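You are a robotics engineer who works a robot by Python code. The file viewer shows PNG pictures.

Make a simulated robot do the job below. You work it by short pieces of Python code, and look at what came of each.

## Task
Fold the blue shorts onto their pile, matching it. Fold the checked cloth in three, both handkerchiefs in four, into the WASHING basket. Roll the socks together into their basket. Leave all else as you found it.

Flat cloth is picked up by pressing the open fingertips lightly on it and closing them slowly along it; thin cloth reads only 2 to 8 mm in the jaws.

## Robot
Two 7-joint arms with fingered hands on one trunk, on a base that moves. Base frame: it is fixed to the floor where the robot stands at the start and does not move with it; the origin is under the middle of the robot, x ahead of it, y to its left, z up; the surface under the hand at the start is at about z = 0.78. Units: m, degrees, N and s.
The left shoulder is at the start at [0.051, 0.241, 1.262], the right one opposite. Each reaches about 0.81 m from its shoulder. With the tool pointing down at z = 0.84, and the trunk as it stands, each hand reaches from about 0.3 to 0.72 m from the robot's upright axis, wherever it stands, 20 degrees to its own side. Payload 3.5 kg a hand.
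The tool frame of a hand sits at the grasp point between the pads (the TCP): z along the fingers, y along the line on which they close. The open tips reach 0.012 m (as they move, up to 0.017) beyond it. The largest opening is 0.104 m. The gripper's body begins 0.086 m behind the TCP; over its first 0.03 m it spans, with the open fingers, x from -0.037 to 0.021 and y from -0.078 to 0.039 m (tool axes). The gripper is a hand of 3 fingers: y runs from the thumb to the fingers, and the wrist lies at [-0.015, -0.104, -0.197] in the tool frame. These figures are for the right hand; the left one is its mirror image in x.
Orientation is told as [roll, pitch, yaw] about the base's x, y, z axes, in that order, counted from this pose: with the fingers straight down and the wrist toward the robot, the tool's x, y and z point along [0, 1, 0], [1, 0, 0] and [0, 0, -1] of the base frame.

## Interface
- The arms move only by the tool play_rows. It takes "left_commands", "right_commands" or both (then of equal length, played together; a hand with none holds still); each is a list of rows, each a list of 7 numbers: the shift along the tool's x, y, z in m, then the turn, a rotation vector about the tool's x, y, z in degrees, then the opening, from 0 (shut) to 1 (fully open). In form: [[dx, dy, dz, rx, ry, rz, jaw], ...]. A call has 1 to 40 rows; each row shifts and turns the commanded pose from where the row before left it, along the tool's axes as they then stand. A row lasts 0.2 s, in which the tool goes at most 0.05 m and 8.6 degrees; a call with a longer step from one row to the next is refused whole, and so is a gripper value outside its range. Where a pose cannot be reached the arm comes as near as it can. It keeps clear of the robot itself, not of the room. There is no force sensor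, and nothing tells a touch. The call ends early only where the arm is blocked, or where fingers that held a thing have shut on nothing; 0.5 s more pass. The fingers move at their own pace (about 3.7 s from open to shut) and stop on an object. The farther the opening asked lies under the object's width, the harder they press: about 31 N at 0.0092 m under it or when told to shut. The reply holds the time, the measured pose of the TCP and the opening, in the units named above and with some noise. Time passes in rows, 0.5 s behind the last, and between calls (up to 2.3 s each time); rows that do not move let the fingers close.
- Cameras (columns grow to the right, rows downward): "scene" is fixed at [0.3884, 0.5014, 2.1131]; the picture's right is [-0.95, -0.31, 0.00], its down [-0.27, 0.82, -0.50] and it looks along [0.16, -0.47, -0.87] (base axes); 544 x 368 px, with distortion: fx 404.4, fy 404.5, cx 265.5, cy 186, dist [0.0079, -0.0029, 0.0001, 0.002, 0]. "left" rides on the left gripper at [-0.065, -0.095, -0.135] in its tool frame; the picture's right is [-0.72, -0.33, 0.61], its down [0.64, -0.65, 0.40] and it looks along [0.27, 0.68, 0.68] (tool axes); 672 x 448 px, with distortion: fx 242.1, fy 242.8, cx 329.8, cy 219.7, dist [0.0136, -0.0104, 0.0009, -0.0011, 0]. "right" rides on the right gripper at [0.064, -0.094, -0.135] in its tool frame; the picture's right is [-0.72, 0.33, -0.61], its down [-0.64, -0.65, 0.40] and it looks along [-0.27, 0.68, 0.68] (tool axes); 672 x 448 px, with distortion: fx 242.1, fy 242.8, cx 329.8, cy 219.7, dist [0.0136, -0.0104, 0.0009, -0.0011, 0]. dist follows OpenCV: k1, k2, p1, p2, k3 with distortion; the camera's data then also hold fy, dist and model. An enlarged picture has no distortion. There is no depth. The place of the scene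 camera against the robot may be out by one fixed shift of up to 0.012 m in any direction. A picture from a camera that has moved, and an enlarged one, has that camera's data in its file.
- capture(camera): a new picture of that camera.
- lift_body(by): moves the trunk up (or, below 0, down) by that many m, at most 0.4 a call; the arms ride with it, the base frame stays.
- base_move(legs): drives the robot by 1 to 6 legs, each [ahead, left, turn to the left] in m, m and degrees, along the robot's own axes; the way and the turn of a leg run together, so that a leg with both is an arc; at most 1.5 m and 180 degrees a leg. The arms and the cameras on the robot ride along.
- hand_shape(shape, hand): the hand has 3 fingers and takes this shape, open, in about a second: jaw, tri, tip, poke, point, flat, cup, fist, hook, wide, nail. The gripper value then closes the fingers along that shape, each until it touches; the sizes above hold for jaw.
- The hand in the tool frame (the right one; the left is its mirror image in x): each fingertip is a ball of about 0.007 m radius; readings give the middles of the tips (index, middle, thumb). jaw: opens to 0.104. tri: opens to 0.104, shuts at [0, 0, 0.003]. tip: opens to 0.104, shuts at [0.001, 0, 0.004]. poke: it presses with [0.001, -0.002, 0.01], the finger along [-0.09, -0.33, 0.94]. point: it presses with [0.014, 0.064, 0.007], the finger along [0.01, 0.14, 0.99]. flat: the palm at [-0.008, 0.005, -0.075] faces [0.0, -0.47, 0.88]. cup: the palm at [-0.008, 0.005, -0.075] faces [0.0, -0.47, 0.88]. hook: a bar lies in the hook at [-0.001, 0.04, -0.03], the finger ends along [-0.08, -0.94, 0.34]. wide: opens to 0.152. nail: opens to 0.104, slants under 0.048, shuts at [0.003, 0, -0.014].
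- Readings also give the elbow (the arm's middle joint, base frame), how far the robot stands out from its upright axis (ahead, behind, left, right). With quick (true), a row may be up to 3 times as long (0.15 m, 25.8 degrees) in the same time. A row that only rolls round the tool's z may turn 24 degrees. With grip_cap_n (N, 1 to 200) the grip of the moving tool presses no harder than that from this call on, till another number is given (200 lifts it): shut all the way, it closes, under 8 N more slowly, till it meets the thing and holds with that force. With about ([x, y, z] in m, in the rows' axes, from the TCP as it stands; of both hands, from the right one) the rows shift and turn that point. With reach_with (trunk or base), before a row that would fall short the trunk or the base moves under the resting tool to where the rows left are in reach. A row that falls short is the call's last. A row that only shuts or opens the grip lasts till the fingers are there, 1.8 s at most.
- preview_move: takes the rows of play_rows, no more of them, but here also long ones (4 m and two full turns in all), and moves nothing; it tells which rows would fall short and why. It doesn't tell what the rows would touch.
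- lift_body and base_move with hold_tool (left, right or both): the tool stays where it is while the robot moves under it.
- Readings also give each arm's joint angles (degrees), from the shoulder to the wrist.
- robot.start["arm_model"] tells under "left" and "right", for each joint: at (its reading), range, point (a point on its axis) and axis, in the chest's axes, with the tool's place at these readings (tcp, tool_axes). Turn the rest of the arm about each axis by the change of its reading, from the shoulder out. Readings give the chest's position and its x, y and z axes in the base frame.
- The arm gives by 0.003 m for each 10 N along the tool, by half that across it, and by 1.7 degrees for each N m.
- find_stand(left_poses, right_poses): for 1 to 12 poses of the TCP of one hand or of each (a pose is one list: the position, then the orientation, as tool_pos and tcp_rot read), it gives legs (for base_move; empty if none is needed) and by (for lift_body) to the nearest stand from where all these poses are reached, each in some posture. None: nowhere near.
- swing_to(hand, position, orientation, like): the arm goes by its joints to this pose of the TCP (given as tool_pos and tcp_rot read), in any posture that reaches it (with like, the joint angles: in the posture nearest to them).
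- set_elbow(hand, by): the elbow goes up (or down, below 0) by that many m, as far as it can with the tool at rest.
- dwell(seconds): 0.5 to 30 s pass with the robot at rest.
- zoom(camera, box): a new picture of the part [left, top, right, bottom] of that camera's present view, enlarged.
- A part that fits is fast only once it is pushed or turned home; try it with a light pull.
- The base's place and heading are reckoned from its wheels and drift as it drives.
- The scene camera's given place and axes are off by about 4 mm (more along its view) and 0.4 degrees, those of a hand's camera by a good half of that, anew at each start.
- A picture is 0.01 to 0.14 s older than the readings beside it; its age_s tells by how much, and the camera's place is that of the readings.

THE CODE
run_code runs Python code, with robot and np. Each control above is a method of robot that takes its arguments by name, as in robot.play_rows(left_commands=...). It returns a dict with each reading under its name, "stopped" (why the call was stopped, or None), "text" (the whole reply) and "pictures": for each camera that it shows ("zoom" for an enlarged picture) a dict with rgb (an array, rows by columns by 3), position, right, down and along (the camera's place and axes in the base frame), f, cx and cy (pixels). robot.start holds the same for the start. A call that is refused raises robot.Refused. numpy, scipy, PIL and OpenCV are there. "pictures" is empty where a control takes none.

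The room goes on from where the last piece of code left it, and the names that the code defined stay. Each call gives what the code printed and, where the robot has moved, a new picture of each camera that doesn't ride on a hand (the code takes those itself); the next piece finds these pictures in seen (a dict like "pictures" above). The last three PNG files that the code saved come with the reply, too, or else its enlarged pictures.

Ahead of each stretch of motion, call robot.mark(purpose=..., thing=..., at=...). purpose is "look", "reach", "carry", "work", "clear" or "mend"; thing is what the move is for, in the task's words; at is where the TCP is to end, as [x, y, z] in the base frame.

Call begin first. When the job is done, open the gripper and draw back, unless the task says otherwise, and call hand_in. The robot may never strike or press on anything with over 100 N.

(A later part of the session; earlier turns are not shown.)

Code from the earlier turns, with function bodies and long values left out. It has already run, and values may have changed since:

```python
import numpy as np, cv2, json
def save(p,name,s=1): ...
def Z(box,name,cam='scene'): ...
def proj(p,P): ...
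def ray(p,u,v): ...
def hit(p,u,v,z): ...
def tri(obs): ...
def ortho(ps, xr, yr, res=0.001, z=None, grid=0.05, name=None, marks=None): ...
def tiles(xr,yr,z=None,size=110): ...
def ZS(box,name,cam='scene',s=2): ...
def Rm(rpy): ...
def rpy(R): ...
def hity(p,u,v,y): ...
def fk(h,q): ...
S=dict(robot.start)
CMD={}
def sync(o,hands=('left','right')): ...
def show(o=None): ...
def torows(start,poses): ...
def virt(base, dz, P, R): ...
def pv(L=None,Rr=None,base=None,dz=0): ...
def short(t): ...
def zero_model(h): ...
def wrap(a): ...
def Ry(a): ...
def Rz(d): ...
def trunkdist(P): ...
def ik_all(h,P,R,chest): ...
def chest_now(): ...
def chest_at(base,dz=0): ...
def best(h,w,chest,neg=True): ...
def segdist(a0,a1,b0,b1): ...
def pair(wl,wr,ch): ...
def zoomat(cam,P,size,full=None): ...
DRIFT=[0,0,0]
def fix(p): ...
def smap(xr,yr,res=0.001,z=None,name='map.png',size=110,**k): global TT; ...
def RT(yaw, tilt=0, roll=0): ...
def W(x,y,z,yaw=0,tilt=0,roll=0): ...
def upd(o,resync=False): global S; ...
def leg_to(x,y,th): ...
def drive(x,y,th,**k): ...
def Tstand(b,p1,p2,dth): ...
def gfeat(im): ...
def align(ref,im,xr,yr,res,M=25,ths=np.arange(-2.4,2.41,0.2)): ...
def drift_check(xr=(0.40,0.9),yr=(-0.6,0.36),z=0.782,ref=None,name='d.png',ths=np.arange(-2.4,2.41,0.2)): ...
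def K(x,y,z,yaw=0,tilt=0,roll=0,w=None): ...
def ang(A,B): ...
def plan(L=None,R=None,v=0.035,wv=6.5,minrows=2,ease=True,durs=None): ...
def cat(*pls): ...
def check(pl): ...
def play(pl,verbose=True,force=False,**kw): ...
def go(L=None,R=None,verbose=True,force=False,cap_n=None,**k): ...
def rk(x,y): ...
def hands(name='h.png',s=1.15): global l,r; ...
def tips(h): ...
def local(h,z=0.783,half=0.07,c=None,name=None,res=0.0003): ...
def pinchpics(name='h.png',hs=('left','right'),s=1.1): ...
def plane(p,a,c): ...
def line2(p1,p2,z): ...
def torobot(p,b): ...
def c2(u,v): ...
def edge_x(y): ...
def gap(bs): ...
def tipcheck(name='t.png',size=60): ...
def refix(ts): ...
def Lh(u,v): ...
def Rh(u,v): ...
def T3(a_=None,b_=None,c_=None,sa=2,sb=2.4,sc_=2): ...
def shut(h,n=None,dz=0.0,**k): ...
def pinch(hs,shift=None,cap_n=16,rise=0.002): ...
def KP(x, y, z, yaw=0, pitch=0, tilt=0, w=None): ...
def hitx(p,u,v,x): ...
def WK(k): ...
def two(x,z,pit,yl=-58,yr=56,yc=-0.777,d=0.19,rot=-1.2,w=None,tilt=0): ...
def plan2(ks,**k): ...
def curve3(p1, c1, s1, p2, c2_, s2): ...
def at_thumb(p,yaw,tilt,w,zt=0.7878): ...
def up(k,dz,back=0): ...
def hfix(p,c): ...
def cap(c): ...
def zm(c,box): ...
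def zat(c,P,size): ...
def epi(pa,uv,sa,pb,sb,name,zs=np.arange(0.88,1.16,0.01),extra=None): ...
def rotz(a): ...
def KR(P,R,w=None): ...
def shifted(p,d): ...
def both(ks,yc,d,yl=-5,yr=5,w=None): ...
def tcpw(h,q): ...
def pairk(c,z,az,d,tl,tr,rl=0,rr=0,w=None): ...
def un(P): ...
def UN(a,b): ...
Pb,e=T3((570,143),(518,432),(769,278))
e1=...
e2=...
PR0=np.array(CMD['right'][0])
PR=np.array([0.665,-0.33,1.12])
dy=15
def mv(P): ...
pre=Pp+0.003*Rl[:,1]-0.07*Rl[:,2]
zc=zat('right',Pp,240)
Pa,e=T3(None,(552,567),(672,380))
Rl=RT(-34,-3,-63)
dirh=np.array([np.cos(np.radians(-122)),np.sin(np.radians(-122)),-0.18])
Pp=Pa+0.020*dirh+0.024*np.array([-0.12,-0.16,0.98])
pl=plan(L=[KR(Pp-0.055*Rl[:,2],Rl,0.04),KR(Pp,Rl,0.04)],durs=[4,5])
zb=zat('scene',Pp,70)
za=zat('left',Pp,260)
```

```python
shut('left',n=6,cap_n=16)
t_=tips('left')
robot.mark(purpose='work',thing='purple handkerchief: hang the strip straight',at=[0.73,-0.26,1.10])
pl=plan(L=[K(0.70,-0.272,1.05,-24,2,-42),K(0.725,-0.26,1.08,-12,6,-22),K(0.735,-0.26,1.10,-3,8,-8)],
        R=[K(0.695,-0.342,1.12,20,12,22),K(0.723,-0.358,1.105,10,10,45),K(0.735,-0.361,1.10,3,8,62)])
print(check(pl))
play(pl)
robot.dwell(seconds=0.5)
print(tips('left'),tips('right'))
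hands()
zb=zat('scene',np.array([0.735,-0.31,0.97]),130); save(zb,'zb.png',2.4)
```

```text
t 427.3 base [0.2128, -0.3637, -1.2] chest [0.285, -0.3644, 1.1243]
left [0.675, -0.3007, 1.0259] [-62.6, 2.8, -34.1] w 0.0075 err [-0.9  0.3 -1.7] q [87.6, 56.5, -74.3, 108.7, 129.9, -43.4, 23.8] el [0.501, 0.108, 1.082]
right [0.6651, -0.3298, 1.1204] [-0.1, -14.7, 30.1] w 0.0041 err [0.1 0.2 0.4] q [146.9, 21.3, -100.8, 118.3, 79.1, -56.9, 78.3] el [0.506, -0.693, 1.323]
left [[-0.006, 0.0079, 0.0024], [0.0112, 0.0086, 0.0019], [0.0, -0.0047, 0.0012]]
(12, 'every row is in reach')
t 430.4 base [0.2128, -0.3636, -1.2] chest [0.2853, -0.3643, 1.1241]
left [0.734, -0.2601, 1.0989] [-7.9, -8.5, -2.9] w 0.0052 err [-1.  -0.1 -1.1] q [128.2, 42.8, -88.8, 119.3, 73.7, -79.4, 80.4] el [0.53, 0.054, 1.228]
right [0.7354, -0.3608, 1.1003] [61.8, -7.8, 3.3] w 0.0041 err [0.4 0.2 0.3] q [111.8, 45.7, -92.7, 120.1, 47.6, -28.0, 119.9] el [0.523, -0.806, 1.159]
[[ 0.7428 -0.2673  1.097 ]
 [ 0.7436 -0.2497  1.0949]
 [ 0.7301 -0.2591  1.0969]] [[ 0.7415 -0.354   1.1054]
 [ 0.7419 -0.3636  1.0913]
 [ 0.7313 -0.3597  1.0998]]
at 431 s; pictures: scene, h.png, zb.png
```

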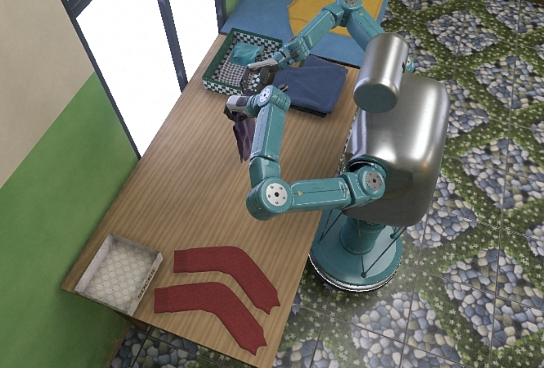

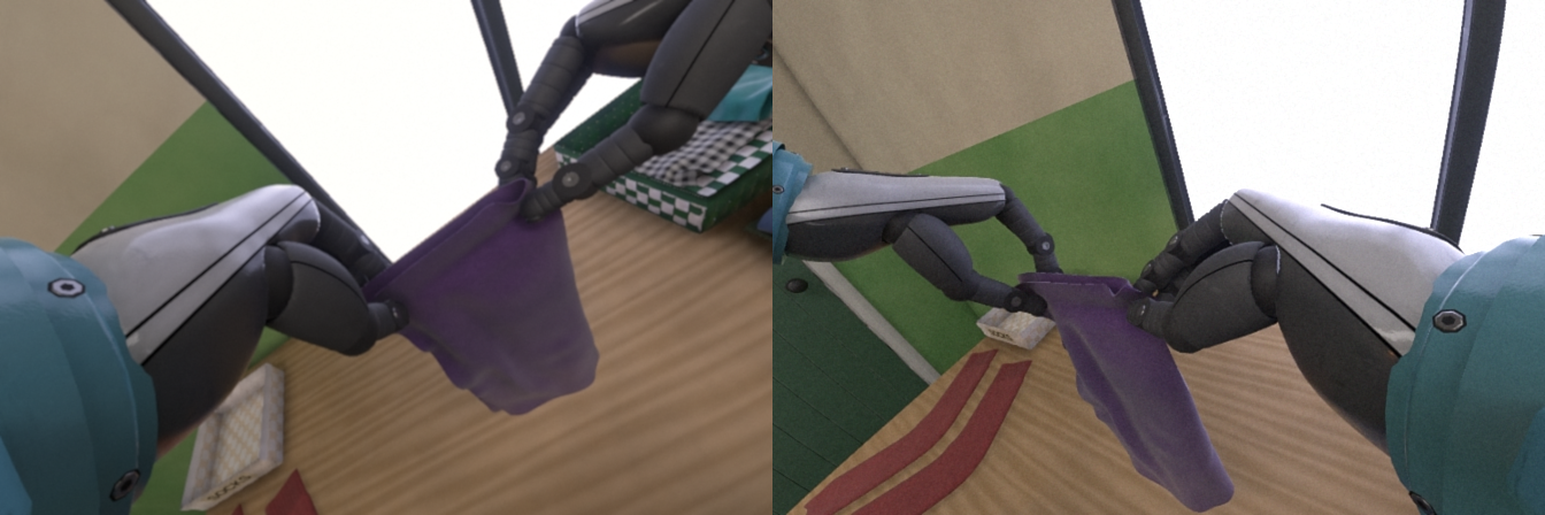

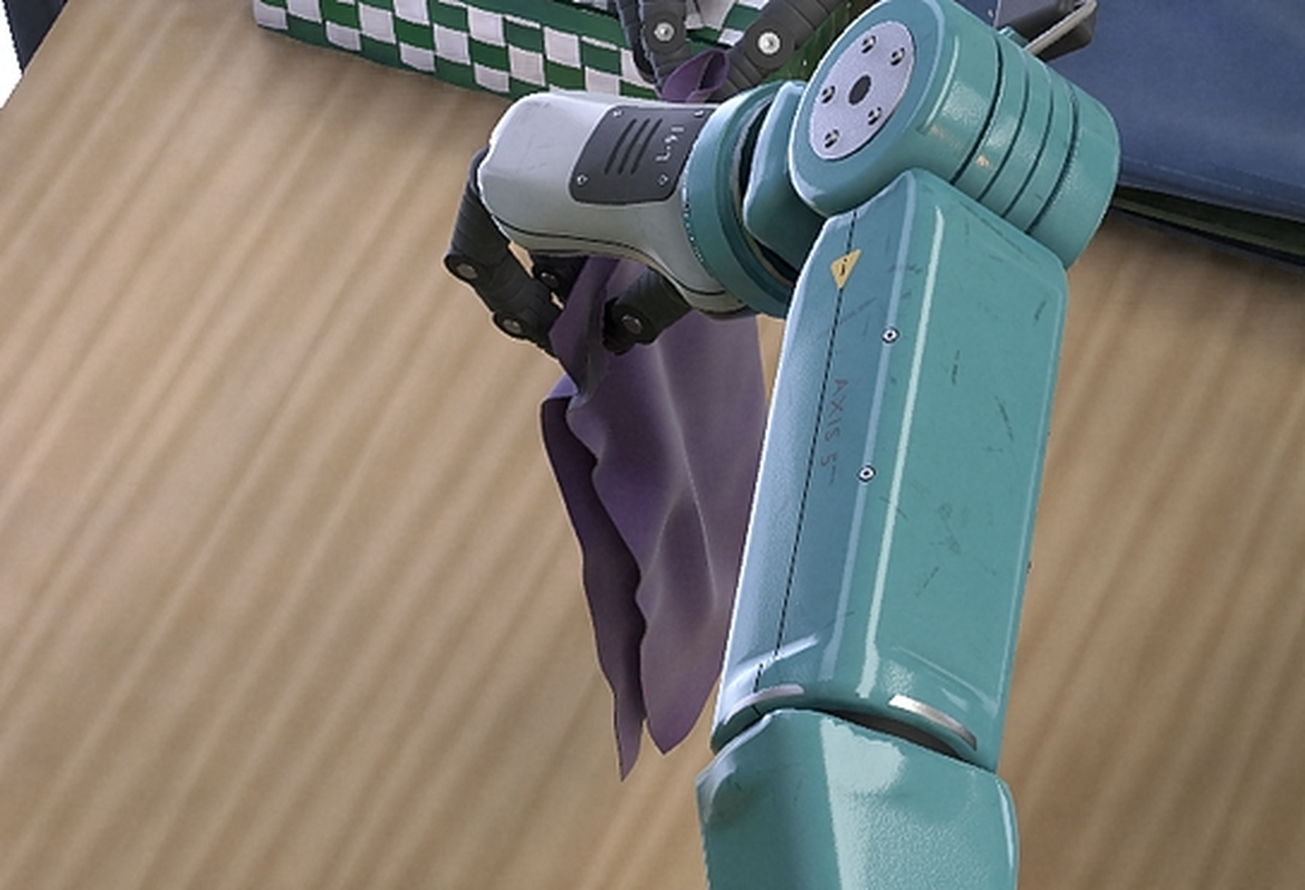

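```python
za=zm('left',[290,140,612,355+0]); za=zm('left',[280,150,610,370]); save(za,'za.png',2)
zc=zm('right',[150,228,480,448]); save(zc,'zc.png',2)
epi(zb,[(622,781),(665,754),(543,403),(640,600)],2.4,zc,2,'e.png',zs=np.arange(0.82,1.10,0.01))
```

```text
at 431 s; pictures: za.png, zc.png, e.png
```

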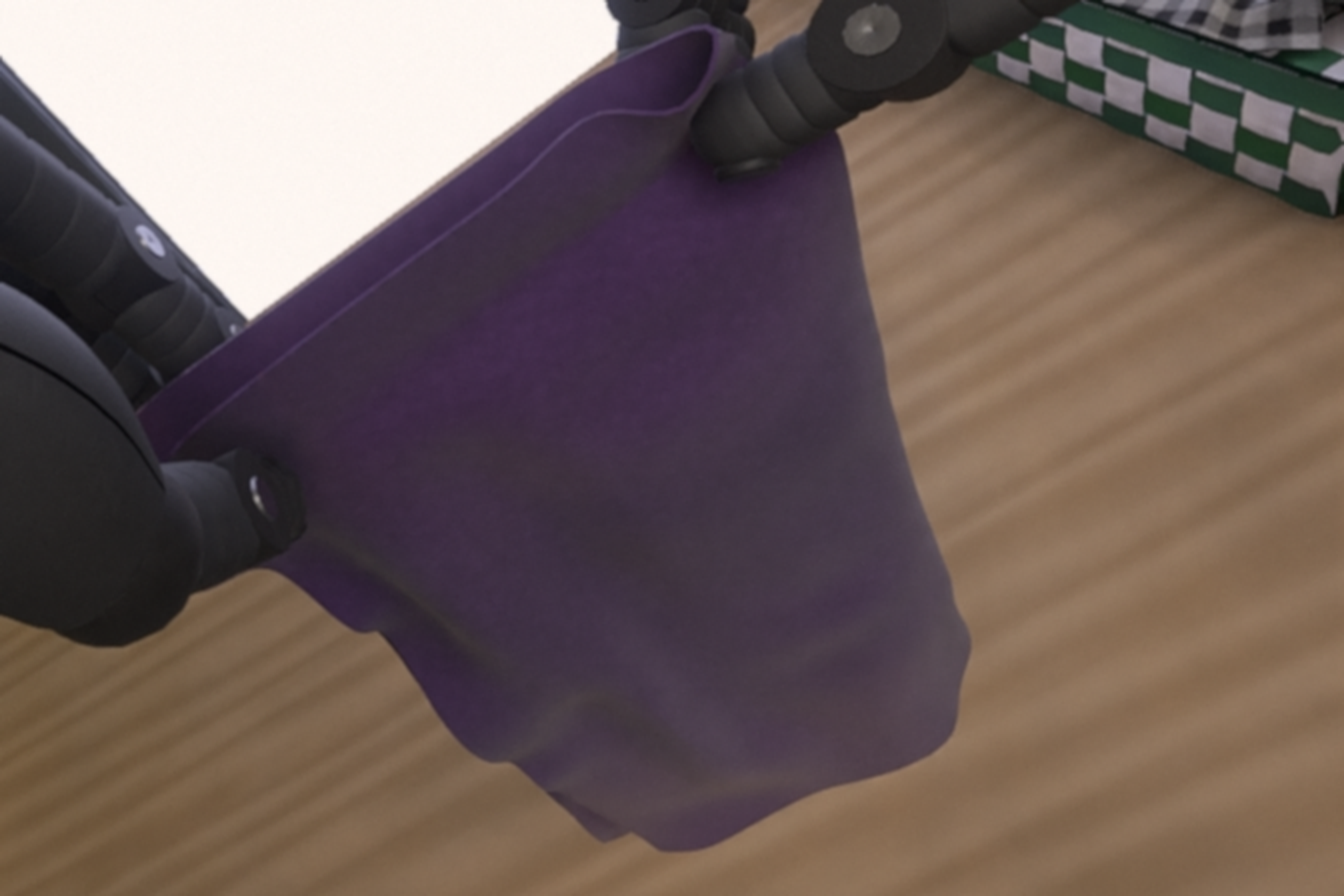

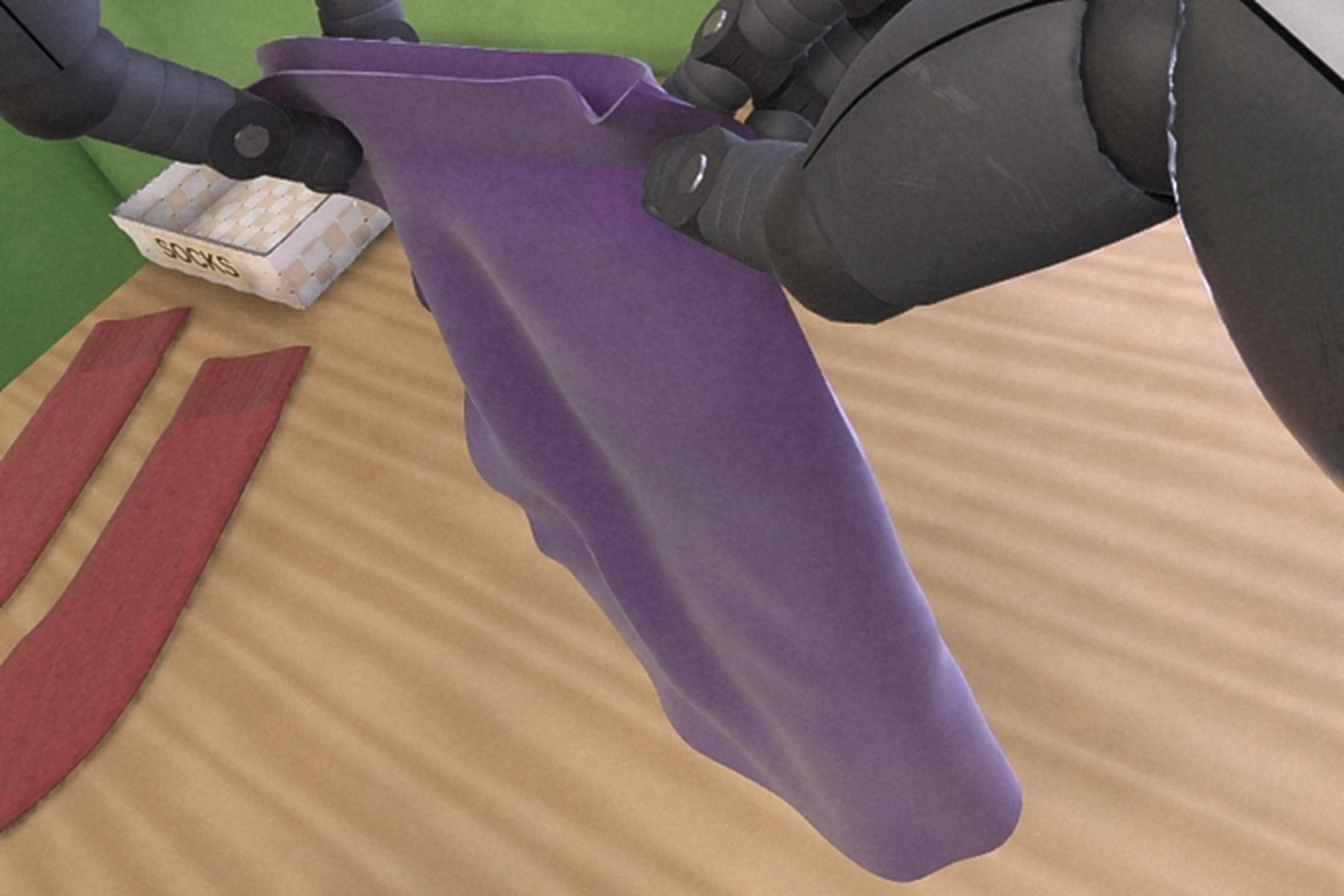

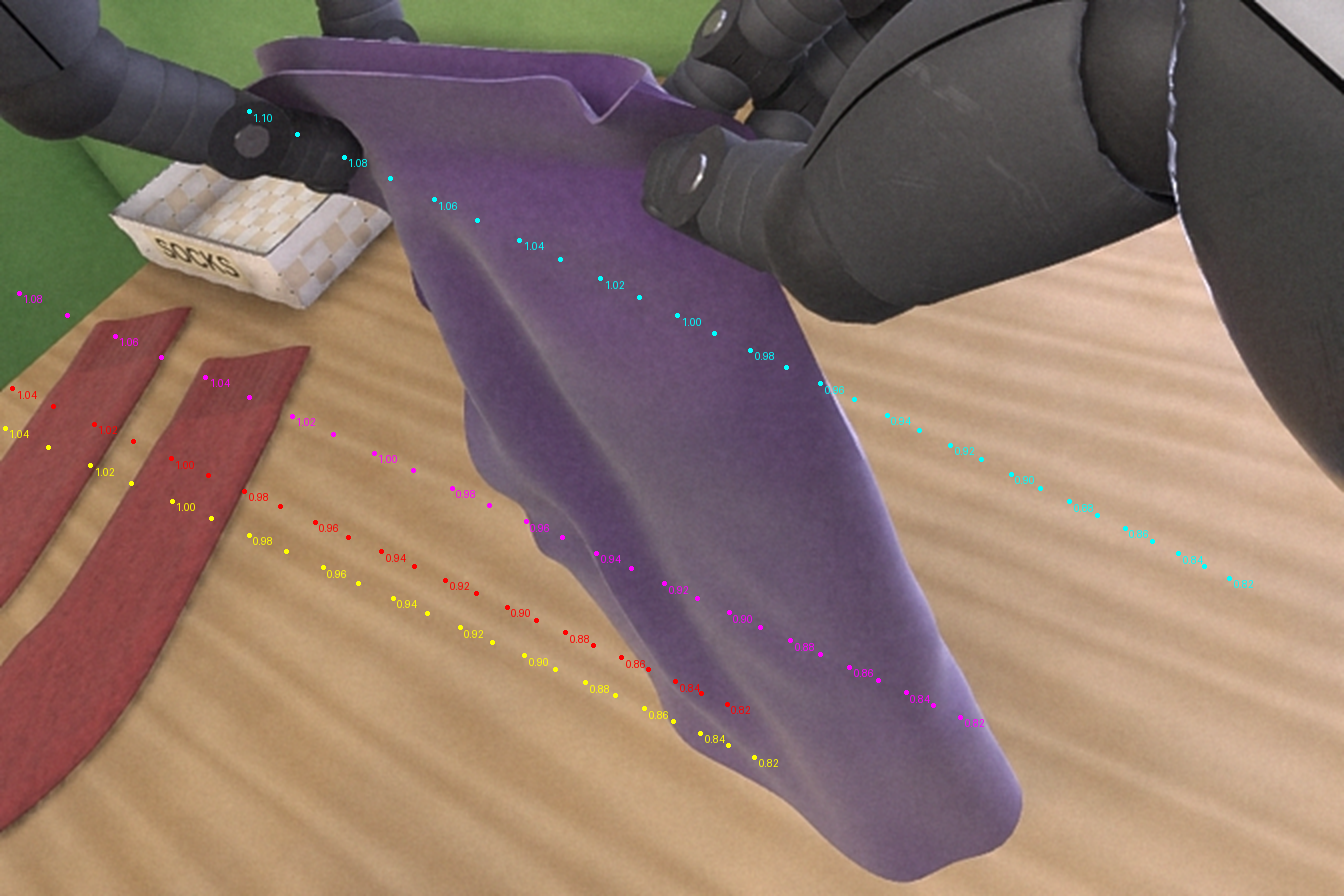

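```python
print(hit(zb,622/2.4,781/2.4,0.85),hit(zb,665/2.4,754/2.4,0.85))
for b in [(0.212,-0.60,-1.2),(0.21,-0.66,-1.2),(0.21,-0.70,-1.2),(0.20,-0.60,-15)]:
    c=chest_at(b,0) 
    out=[]
    for x,z,t,rr in [(0.86,1.07,15,60),(1.03,0.895,42,50),(0.895,0.823,20,38)]:
        out.append((int(best('left',WK(K(x,-0.648,z,-3,t,-8)),c)[0]),int(best('right',WK(K(x,-0.748,z,0,t,rr)),c)[0])))
    print(b,round(gap(b),3),out)
print(chest_at((0.2128,-0.3636,-1.2),0),chest_now())
```

```text
[ 0.7352 -0.2468  0.85  ] [ 0.7243 -0.2631  0.85  ]
(0.212, -0.6, -1.2) 0.021 [(33, 52), (-18, -33), (30, 61)]
(0.21, -0.66, -1.2) 0.021 [(43, 50), (23, -32), (40, 56)]
(0.21, -0.7, -1.2) 0.02 [(48, 50), (31, -33), (47, 50)]
(0.2, -0.6, -15) 0.03 [(43, 46), (41, -66), (52, 30)]
(array([ 0.2853, -0.3643,  1.1241]), array([[ 0.979 ,  0.0228,  0.2025],
       [-0.0223,  0.9997, -0.0046],
       [-0.2026, -0.0001,  0.9793]])) (array([ 0.2853, -0.3643,  1.1241]), array([[ 0.979 ,  0.0228,  0.2025],
       [-0.0223,  0.9997, -0.0046],
       [-0.2026, -0.0001,  0.9793]]))
at 431 s; pictures: none, as the robot has not moved
```

```python
for b in [(0.21,-0.66,-1.2),(0.21,-0.69,-1.2)]:
    c=chest_at(b,0)
    for x,z in ((1.03,0.895),(1.01,0.91)):
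        print(b,x,[(t,rr,int(best('right',WK(K(x,-0.748,z,0,t,rr)),c)[0]),int(best('right',WK(K(x,-0.748,z,0,t,rr)),c,False)[0])) for t in (20,28,36) for rr in (35,55)])
        print('  left',[(t,int(best('left',WK(K(x,-0.648,z,-3,t,-8)),c)[0])) for t in (25,32,40)])
```

```text
(0.21, -0.66, -1.2) 1.03 [(20, 35, -22, -22), (20, 55, -36, -36), (28, 35, -18, -18), (28, 55, -36, -36), (36, 35, -16, -16), (36, 55, -37, -37)]
  left [(25, -16), (32, 16), (40, 22)]
(0.21, -0.66, -1.2) 1.01 [(20, 35, 17, 17), (20, 55, -25, -25), (28, 35, 25, 25), (28, 55, -24, -24), (36, 35, 28, 28), (36, 55, -25, -25)]
  left [(25, 26), (32, 29), (40, 30)]
(0.21, -0.69, -1.2) 1.03 [(20, 35, -23, -23), (20, 55, -36, -36), (28, 35, -19, -19), (28, 55, -36, -36), (36, 35, -17, -17), (36, 55, -37, -37)]
  left [(25, 14), (32, 24), (40, 29)]
(0.21, -0.69, -1.2) 1.01 [(20, 35, 15, 15), (20, 55, -25, -25), (28, 35, 23, 23), (28, 55, -24, -24), (36, 35, 27, 27), (36, 55, -25, -25)]
  left [(25, 31), (32, 34), (40, 36)]
at 431 s; pictures: none, as the robot has not moved
```

```python
print(S['trunk travel left (down, up)'],S['stands out'])
for b in [(0.21,-0.67,-1.2),(0.208,-0.69,6),(0.205,-0.71,10)]:
  for dz in (0,-0.05,-0.09):
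    c=chest_at(b,dz)
    out=[]
    for x,z,t,tl,rr in [(0.86,1.07,15,15,55),(1.01,0.905,32,40,55),(1.01,0.905,32,40,45),(0.885,0.823,15,22,45)]:
        out.append((int(best('left',WK(K(x,-0.648,z,-3,tl,-8)),c)[0]),int(best('right',WK(K(x,-0.748,z,0,t,rr)),c)[0])))
    print(b,dz,round(gap(b),3),np.round(c[0],3),out)
```

```text
[-0.217, 0.537] [0.57, 0.24, 0.48, 0.5]
(0.21, -0.67, -1.2) 0 0.021 [ 0.282 -0.671  1.124] [(45, 49), (32, -25), (32, 8), (43, 55)]
(0.21, -0.67, -1.2) -0.05 0.021 [ 0.282 -0.671  1.074] [(43, 51), (34, -18), (34, 22), (45, 58)]
(0.21, -0.67, -1.2) -0.09 0.021 [ 0.282 -0.671  1.034] [(42, 53), (35, 8), (35, 27), (45, 59)]
(0.208, -0.69, 6) 0 0.02 [ 0.28  -0.682  1.124] [(36, 41), (17, 15), (17, 32), (34, 60)]
(0.208, -0.69, 6) -0.05 0.02 [ 0.28  -0.682  1.074] [(35, 43), (21, 28), (21, 40), (36, 54)]
(0.208, -0.69, 6) -0.09 0.02 [ 0.28  -0.682  1.034] [(33, 45), (22, 33), (22, 43), (37, 50)]
(0.205, -0.71, 10) 0 0.022 [ 0.276 -0.697  1.124] [(33, 38), (-18, 26), (-18, 39), (30, 57)]
(0.205, -0.71, 10) -0.05 0.022 [ 0.276 -0.697  1.074] [(31, 39), (12, 36), (12, 45), (32, 50)]
(0.205, -0.71, 10) -0.09 0.022 [ 0.276 -0.697  1.034] [(29, 42), (14, 40), (14, 49), (33, 47)]
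at 431 s; pictures: none, as the robot has not moved
```

```python
robot.mark(purpose='carry',thing='purple handkerchief into the WASHING basket',at=[0.85,-0.748,1.08])
pl=plan(L=[K(0.81,-0.285,1.135,-8,14,-8)],R=[K(0.80,-0.386,1.135,-3,14,58)])
print(check(pl))
play(pl)
o=drive(0.208,-0.70,5.5)
show()
print(DRIFT)
tipcheck()
```

```text
(4, 'every row is in reach')
t 432.7 base [0.2128, -0.3637, -1.2] chest [0.2855, -0.3644, 1.1228]
left [0.8082, -0.2854, 1.1341] [-7.8, -14.2, -8.2] w 0.0052 err [-1.8 -0.4 -0.9] q [127.0, 35.7, -88.7, 102.0, 71.3, -70.6, 67.1] el [0.55, 0.023, 1.231]
right [0.8003, -0.3853, 1.1357] [57.8, -14.0, -3.0] w 0.0041 err [0.3 0.7 0.7] q [116.9, 43.0, -93.3, 109.9, 51.1, -30.1, 112.9] el [0.5279, -0.795, 1.18]
t 435.3 base [0.2114, -0.6961, 5.7] chest [0.2823, -0.6891, 1.1228]
left [0.7918, -0.5465, 1.1341] [-7.7, -14.2, -1.1] w 0.0052 err [0. 0. 0.] q [127.0, 35.7, -88.7, 101.9, 71.3, -70.6, 67.1] el [0.498, -0.272, 1.231]
right [0.7959, -0.6467, 1.1355] [57.9, -14.0, 4.0] w 0.0041 err [0. 0. 0.] q [116.8, 42.9, -93.3, 109.9, 51.1, -30.1, 112.9] el [0.575, -1.087, 1.18]
t 435.3 base [0.2114, -0.6961, 5.7] chest [0.2823, -0.6891, 1.1228]
left [0.7918, -0.5465, 1.1341] [-7.7, -14.2, -1.1] w 0.0052 err [0. 0. 0.] q [127.0, 35.7, -88.7, 101.9, 71.3, -70.6, 67.1] el [0.498, -0.272, 1.231]
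right [0.7959, -0.6467, 1.1355] [57.9, -14.0, 4.0] w 0.0041 err [0. 0. 0.] q [116.8, 42.9, -93.3, 109.9, 51.1, -30.1, 112.9] el [0.575, -1.087, 1.18]
[-0.006, 0.0105, 0.7]
at 436 s; pictures: scene, t.png
```

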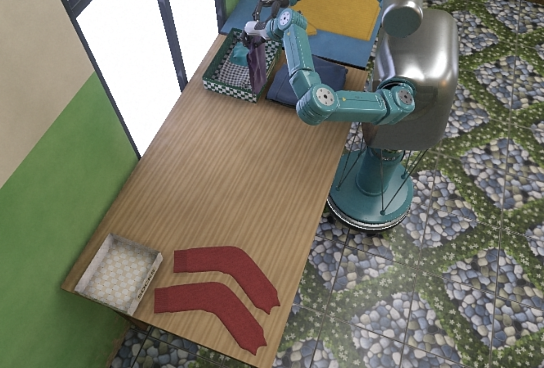

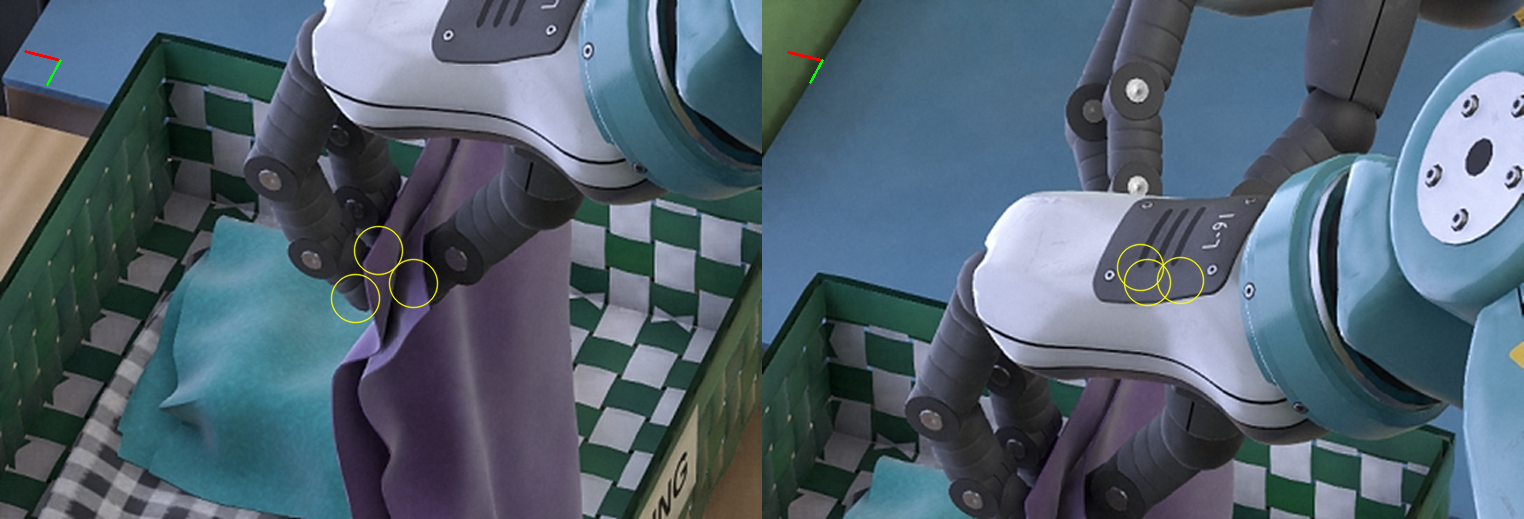

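```python
ortho([cap('left')],(0.74,1.10),(-1.0,-0.55),0.0005,0.855,name='m2.png')
ortho([cap('right')],(0.74,1.10),(-1.0,-0.55),0.0005,0.855,name='m3.png')
hands()
```

```text
at 436 s; pictures: m2.png, m3.png, h.png
```

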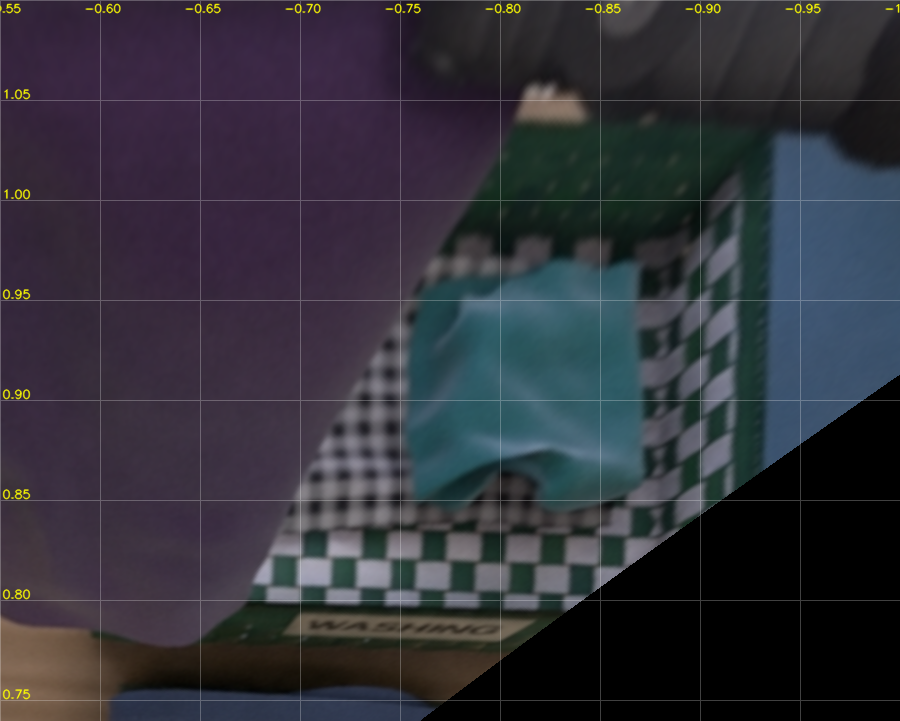

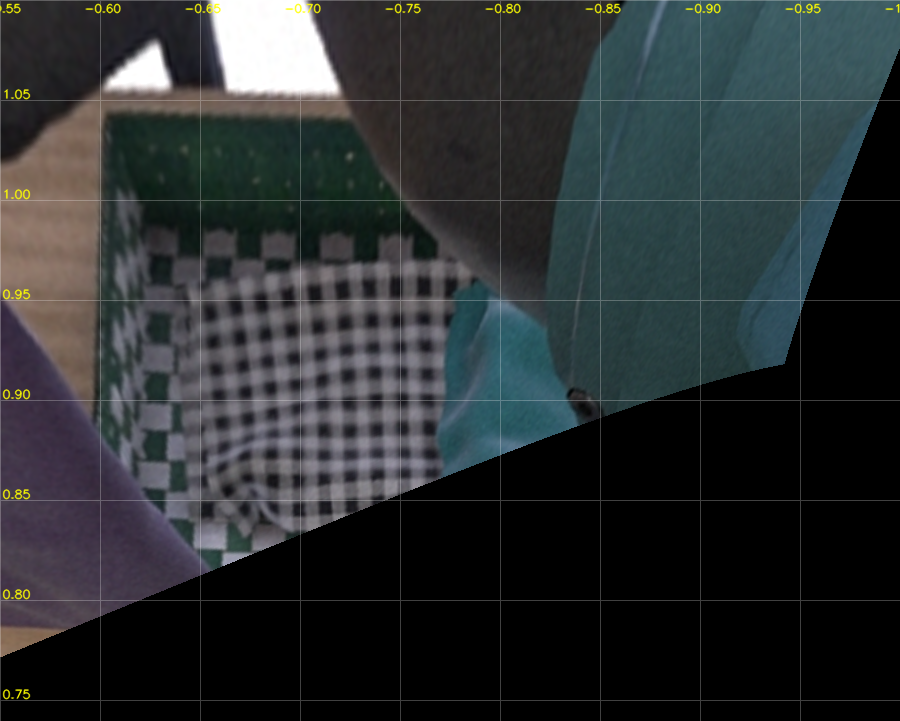

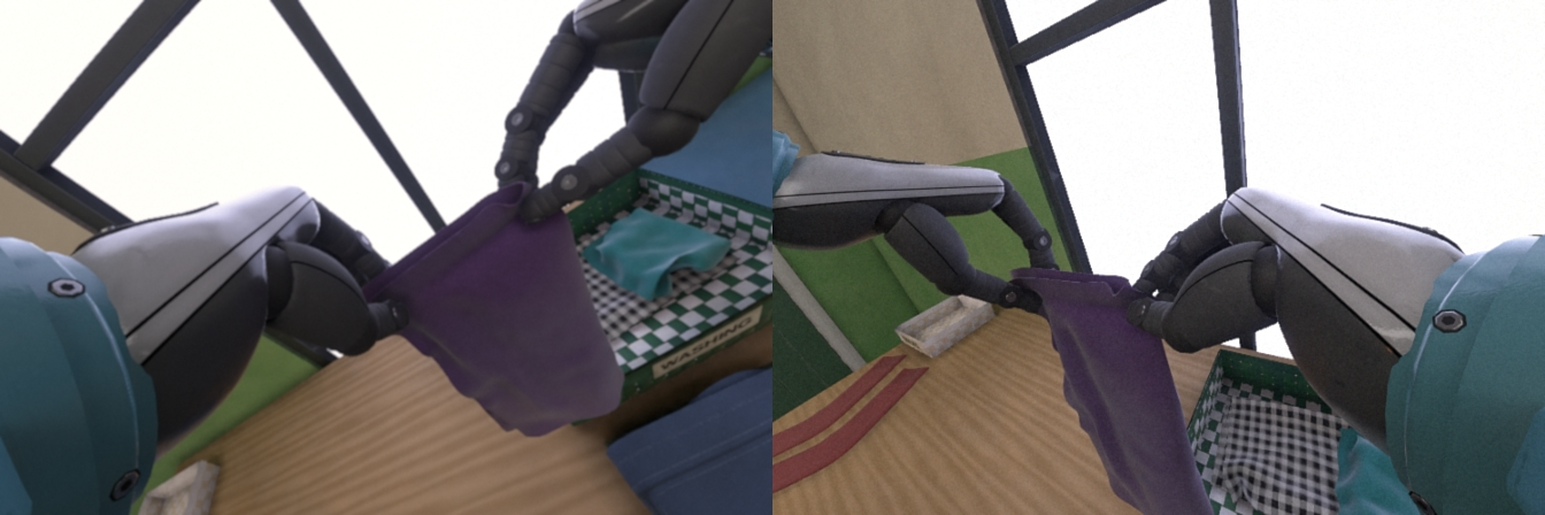

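```python
def bk(ks,yl=-0.647,yr=-0.748,w=None):
    return [K(x+0.001,yl,z,-3,tl,-8,w=w) for x,z,tl,tr,rr in ks],[K(x-0.001,yr,z,0,tr,rr,w=w) for x,z,tl,tr,rr in ks]
L,R=bk([(0.842,1.115,12,12,58),(0.848,1.06,10,10,58)])
pl=plan(L=L,R=R,v=0.025)
print(check(pl)); play(pl)
zb=zat('scene',np.array([0.88,-0.69,0.84]),90); save(zb,'zb.png',2)
hands()
```

```text
(9, 'every row is in reach')
t 438.2 base [0.2114, -0.6966, 5.7] chest [0.2819, -0.6893, 1.1238]
left [0.849, -0.648, 1.0602] [-8.1, -10.3, -3.0] w 0.0052 err [ 0.  -1.   0.2] q [117.8, 15.3, -91.8, 82.2, 66.3, -65.0, 68.0] el [0.558, -0.368, 1.202]
right [0.8467, -0.7478, 1.0598] [57.8, -9.8, 0.1] w 0.0041 err [-0.3  0.2 -0.2] q [112.7, 54.0, -102.1, 103.9, 63.7, -16.6, 95.2] el [0.545, -1.133, 1.1519]
at 439 s; pictures: scene, zb.png, h.png
```

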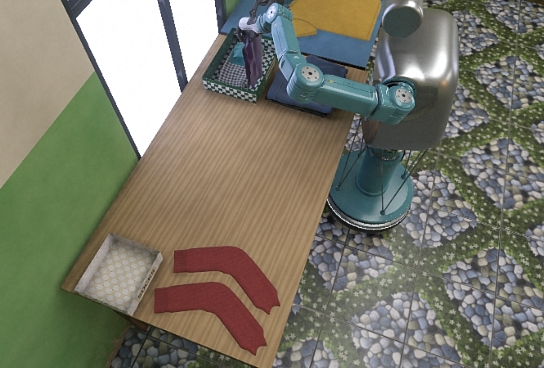

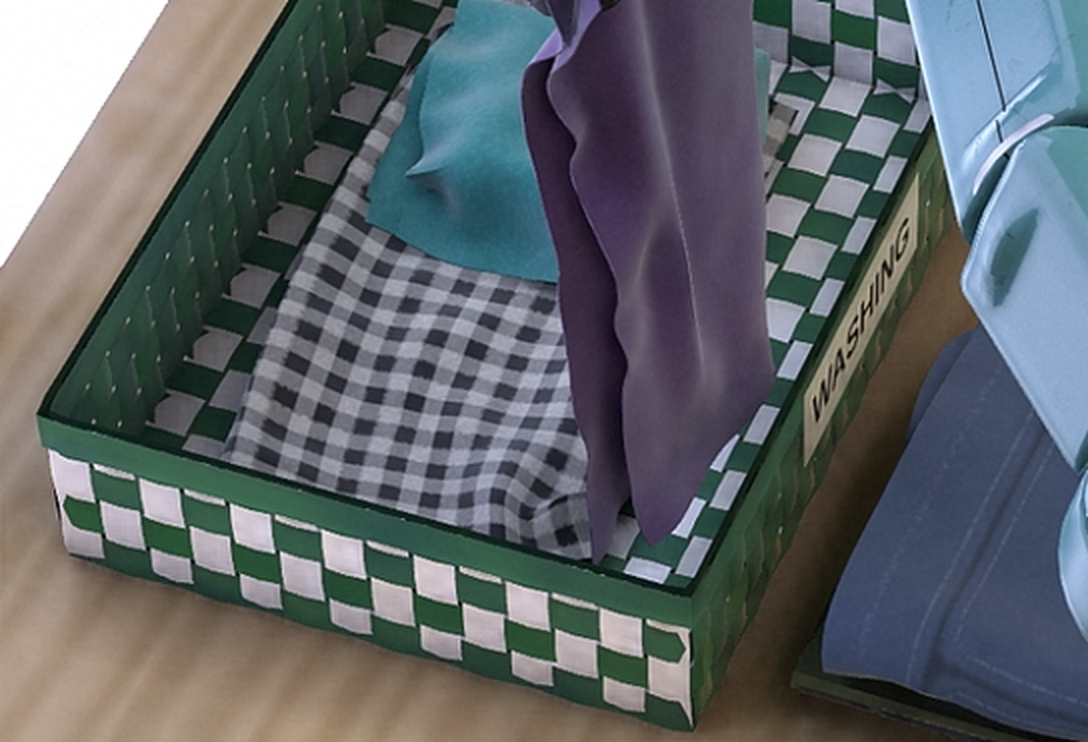

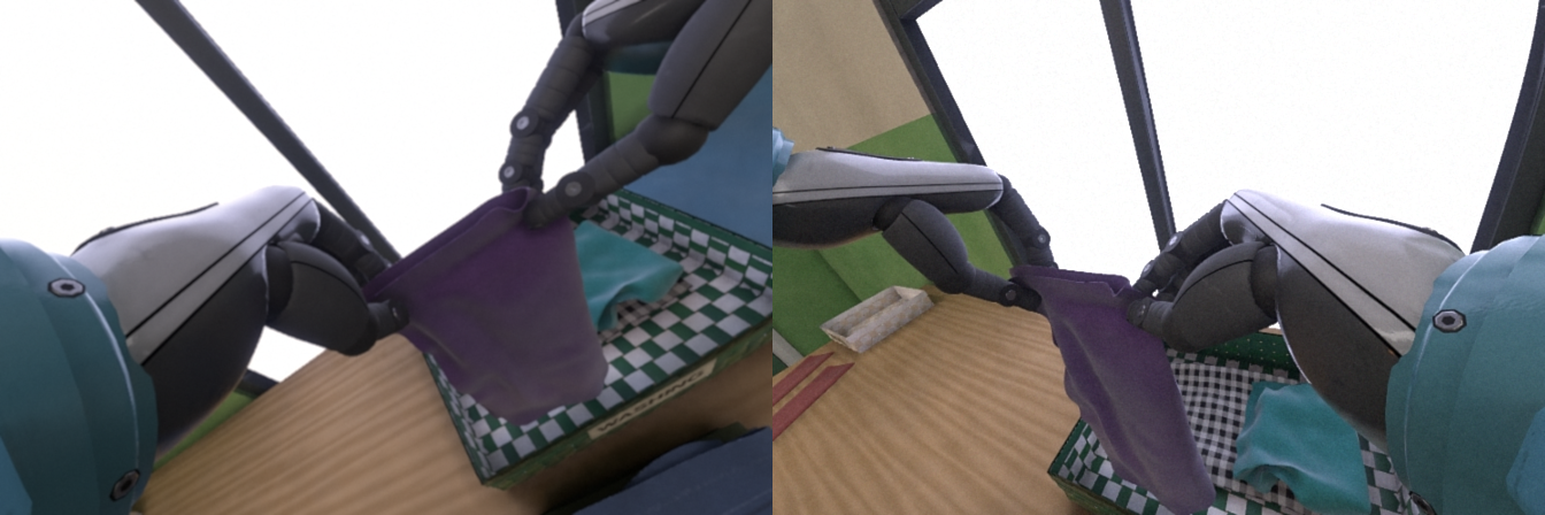

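```python
import inspect
show()
hands()
smap((0.7,1.15),(-1.0,-0.5),0.001,0.8,'m.png')
```

```text
t 438.2 base [0.2114, -0.6966, 5.7] chest [0.2819, -0.6893, 1.1238]
left [0.849, -0.648, 1.0602] [-8.1, -10.3, -3.0] w 0.0052 err [ 0.  -1.   0.2] q [117.8, 15.3, -91.8, 82.2, 66.3, -65.0, 68.0] el [0.558, -0.368, 1.202]
right [0.8467, -0.7478, 1.0598] [57.8, -9.8, 0.1] w 0.0041 err [-0.3  0.2 -0.2] q [112.7, 54.0, -102.1, 103.9, 63.7, -16.6, 95.2] el [0.545, -1.133, 1.1519]
at 439 s; pictures: h.png, m.png
```

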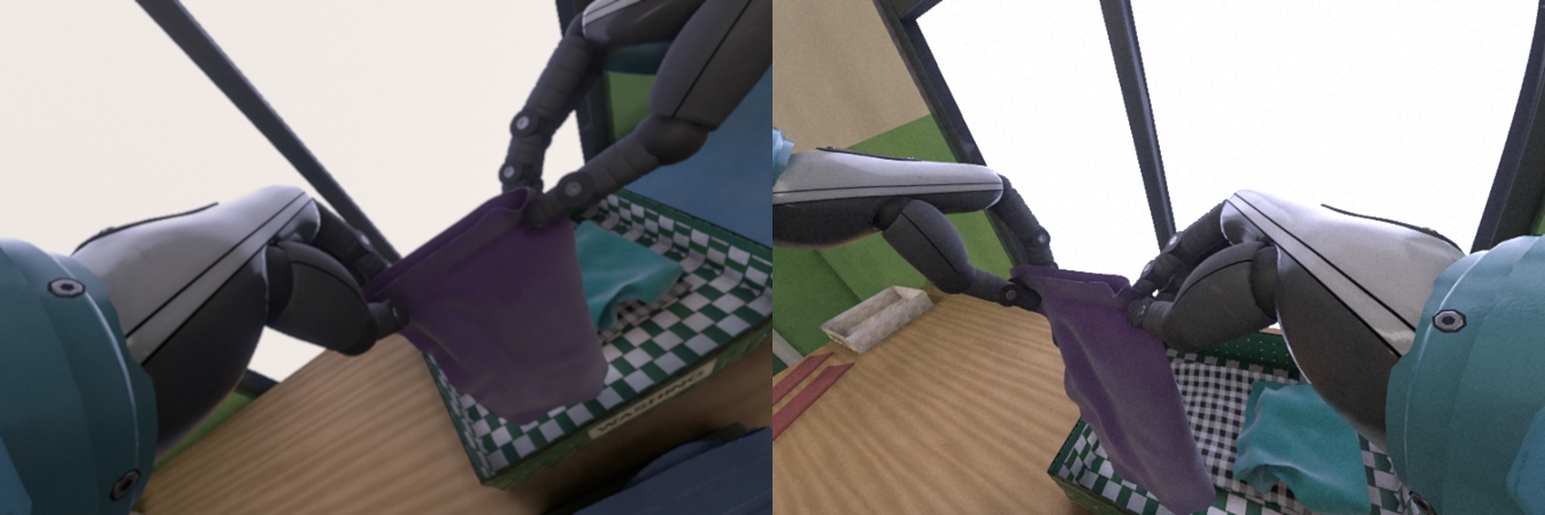

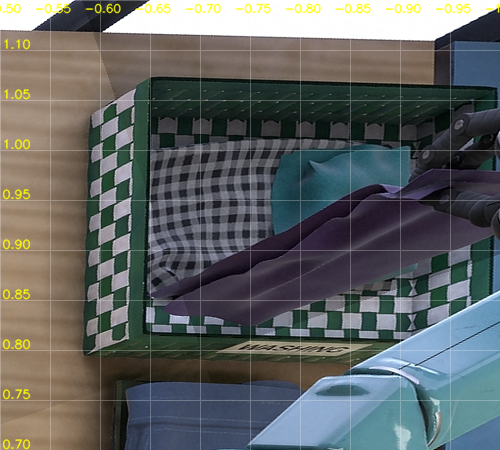

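```python
robot.mark(purpose="work",thing="purple handkerchief",at=[0.97,-0.70,0.932])
L,R=bk([(0.862,1.03,14,12,57),(0.912,0.983,22,18,54),(0.97,0.932,33,27,50)])
pl=plan(L,R,v=0.022); print(check(pl))
o=play(pl)
hands()
z=zat('scene',[0.92,-0.72,0.84],120); save(z,'z.png',2)
```

```text
(10, 'every row is in reach')
t 441.6 base [0.2114, -0.6966, 5.7] chest [0.2826, -0.6892, 1.1221]
left [0.9713, -0.6476, 0.9316] [-8.0, -33.1, -3.2] w 0.0052 err [ 0.3 -0.6 -0.4] q [97.0, 6.9, -99.2, 60.5, 18.7, -37.7, 89.4] el [0.577, -0.41, 1.088]
right [0.9689, -0.7475, 0.9313] [49.8, -26.8, 0.0] w 0.0041 err [-0.1  0.5 -0.7] q [85.6, 35.7, -87.3, 67.3, 36.0, 0.6, 88.2] el [0.592, -1.053, 1.046]
at 442 s; pictures: scene, h.png, z.png
```

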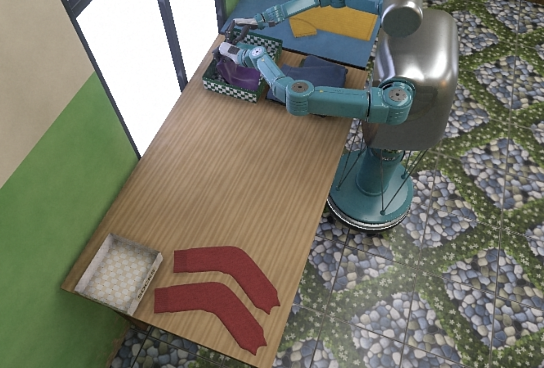

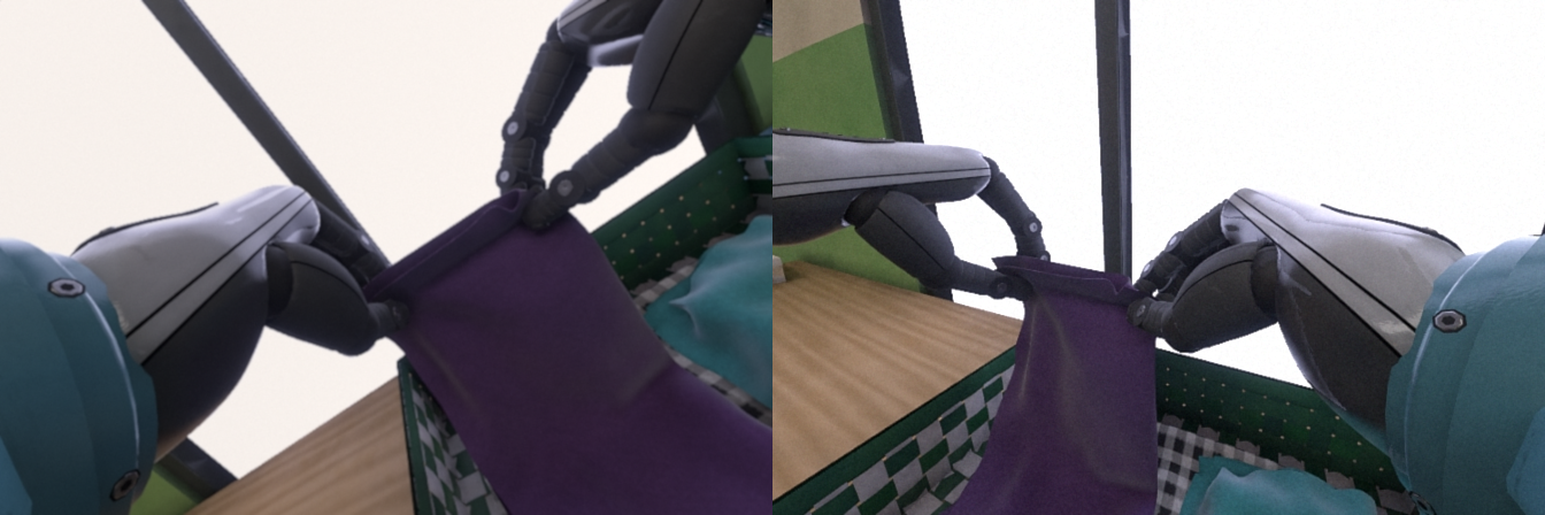

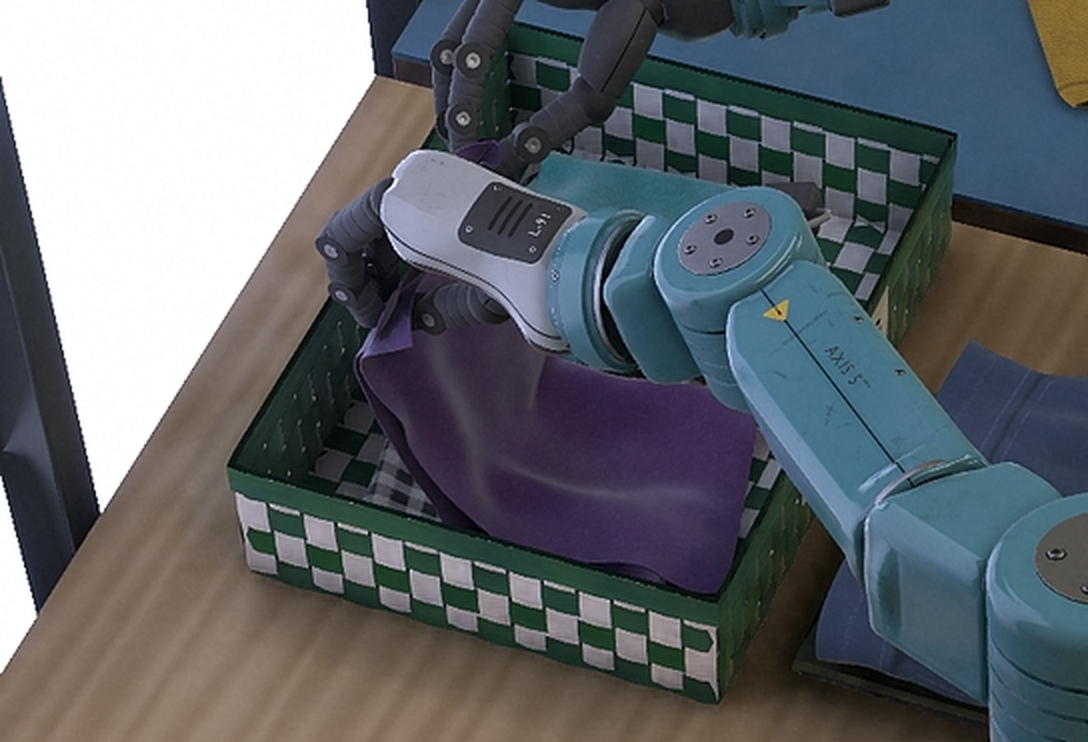

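```python
m=smap((0.76,1.08),(-0.86,-0.56),0.0005,0.805,'m.png')
zz=zat('scene',[0.84,-0.69,0.81],60); save(zz,'z.png',2)
```

```text
at 442 s; pictures: m.png, z.png
```

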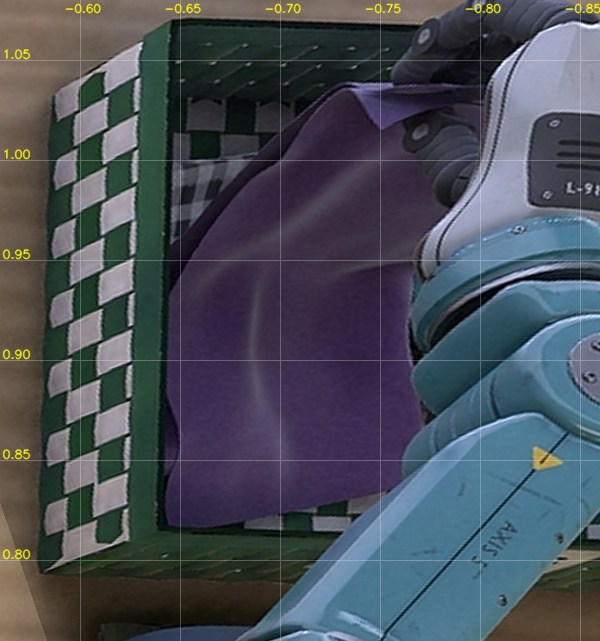

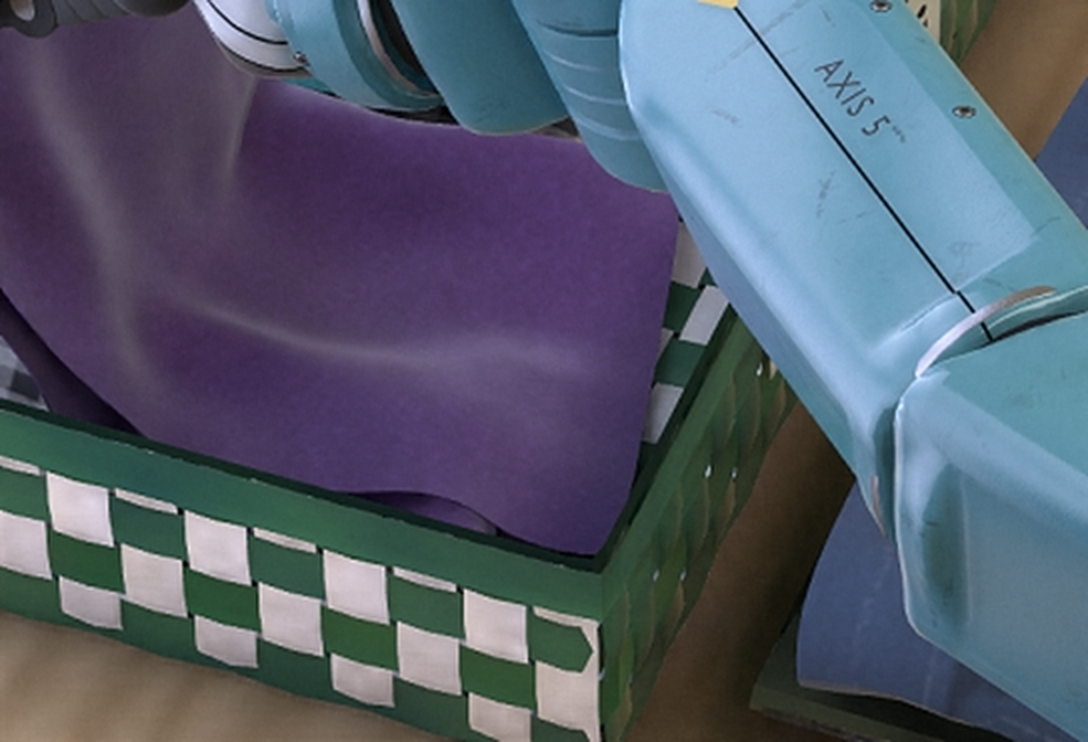

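```python
robot.mark(purpose="work",thing="purple handkerchief",at=[1.01,-0.70,0.905])
for ks in ([(1.01,0.905,40,32,48)],[(1.015,0.92,42,34,48)],[(1.02,0.93,45,38,46)],[(1.025,0.94,48,42,44)]):
    L,R=bk(ks); pl=plan(L,R,v=0.018); print(ks,check(pl))
```

```text
[(1.01, 0.905, 40, 32, 48)] (5, 'every row is in reach')
[(1.015, 0.92, 42, 34, 48)] (5, 'every row is in reach')
[(1.02, 0.93, 45, 38, 46)] (5, 'every row is in reach')
[(1.025, 0.94, 48, 42, 44)] (5, 'every row is in reach')
at 442 s; pictures: scene
```

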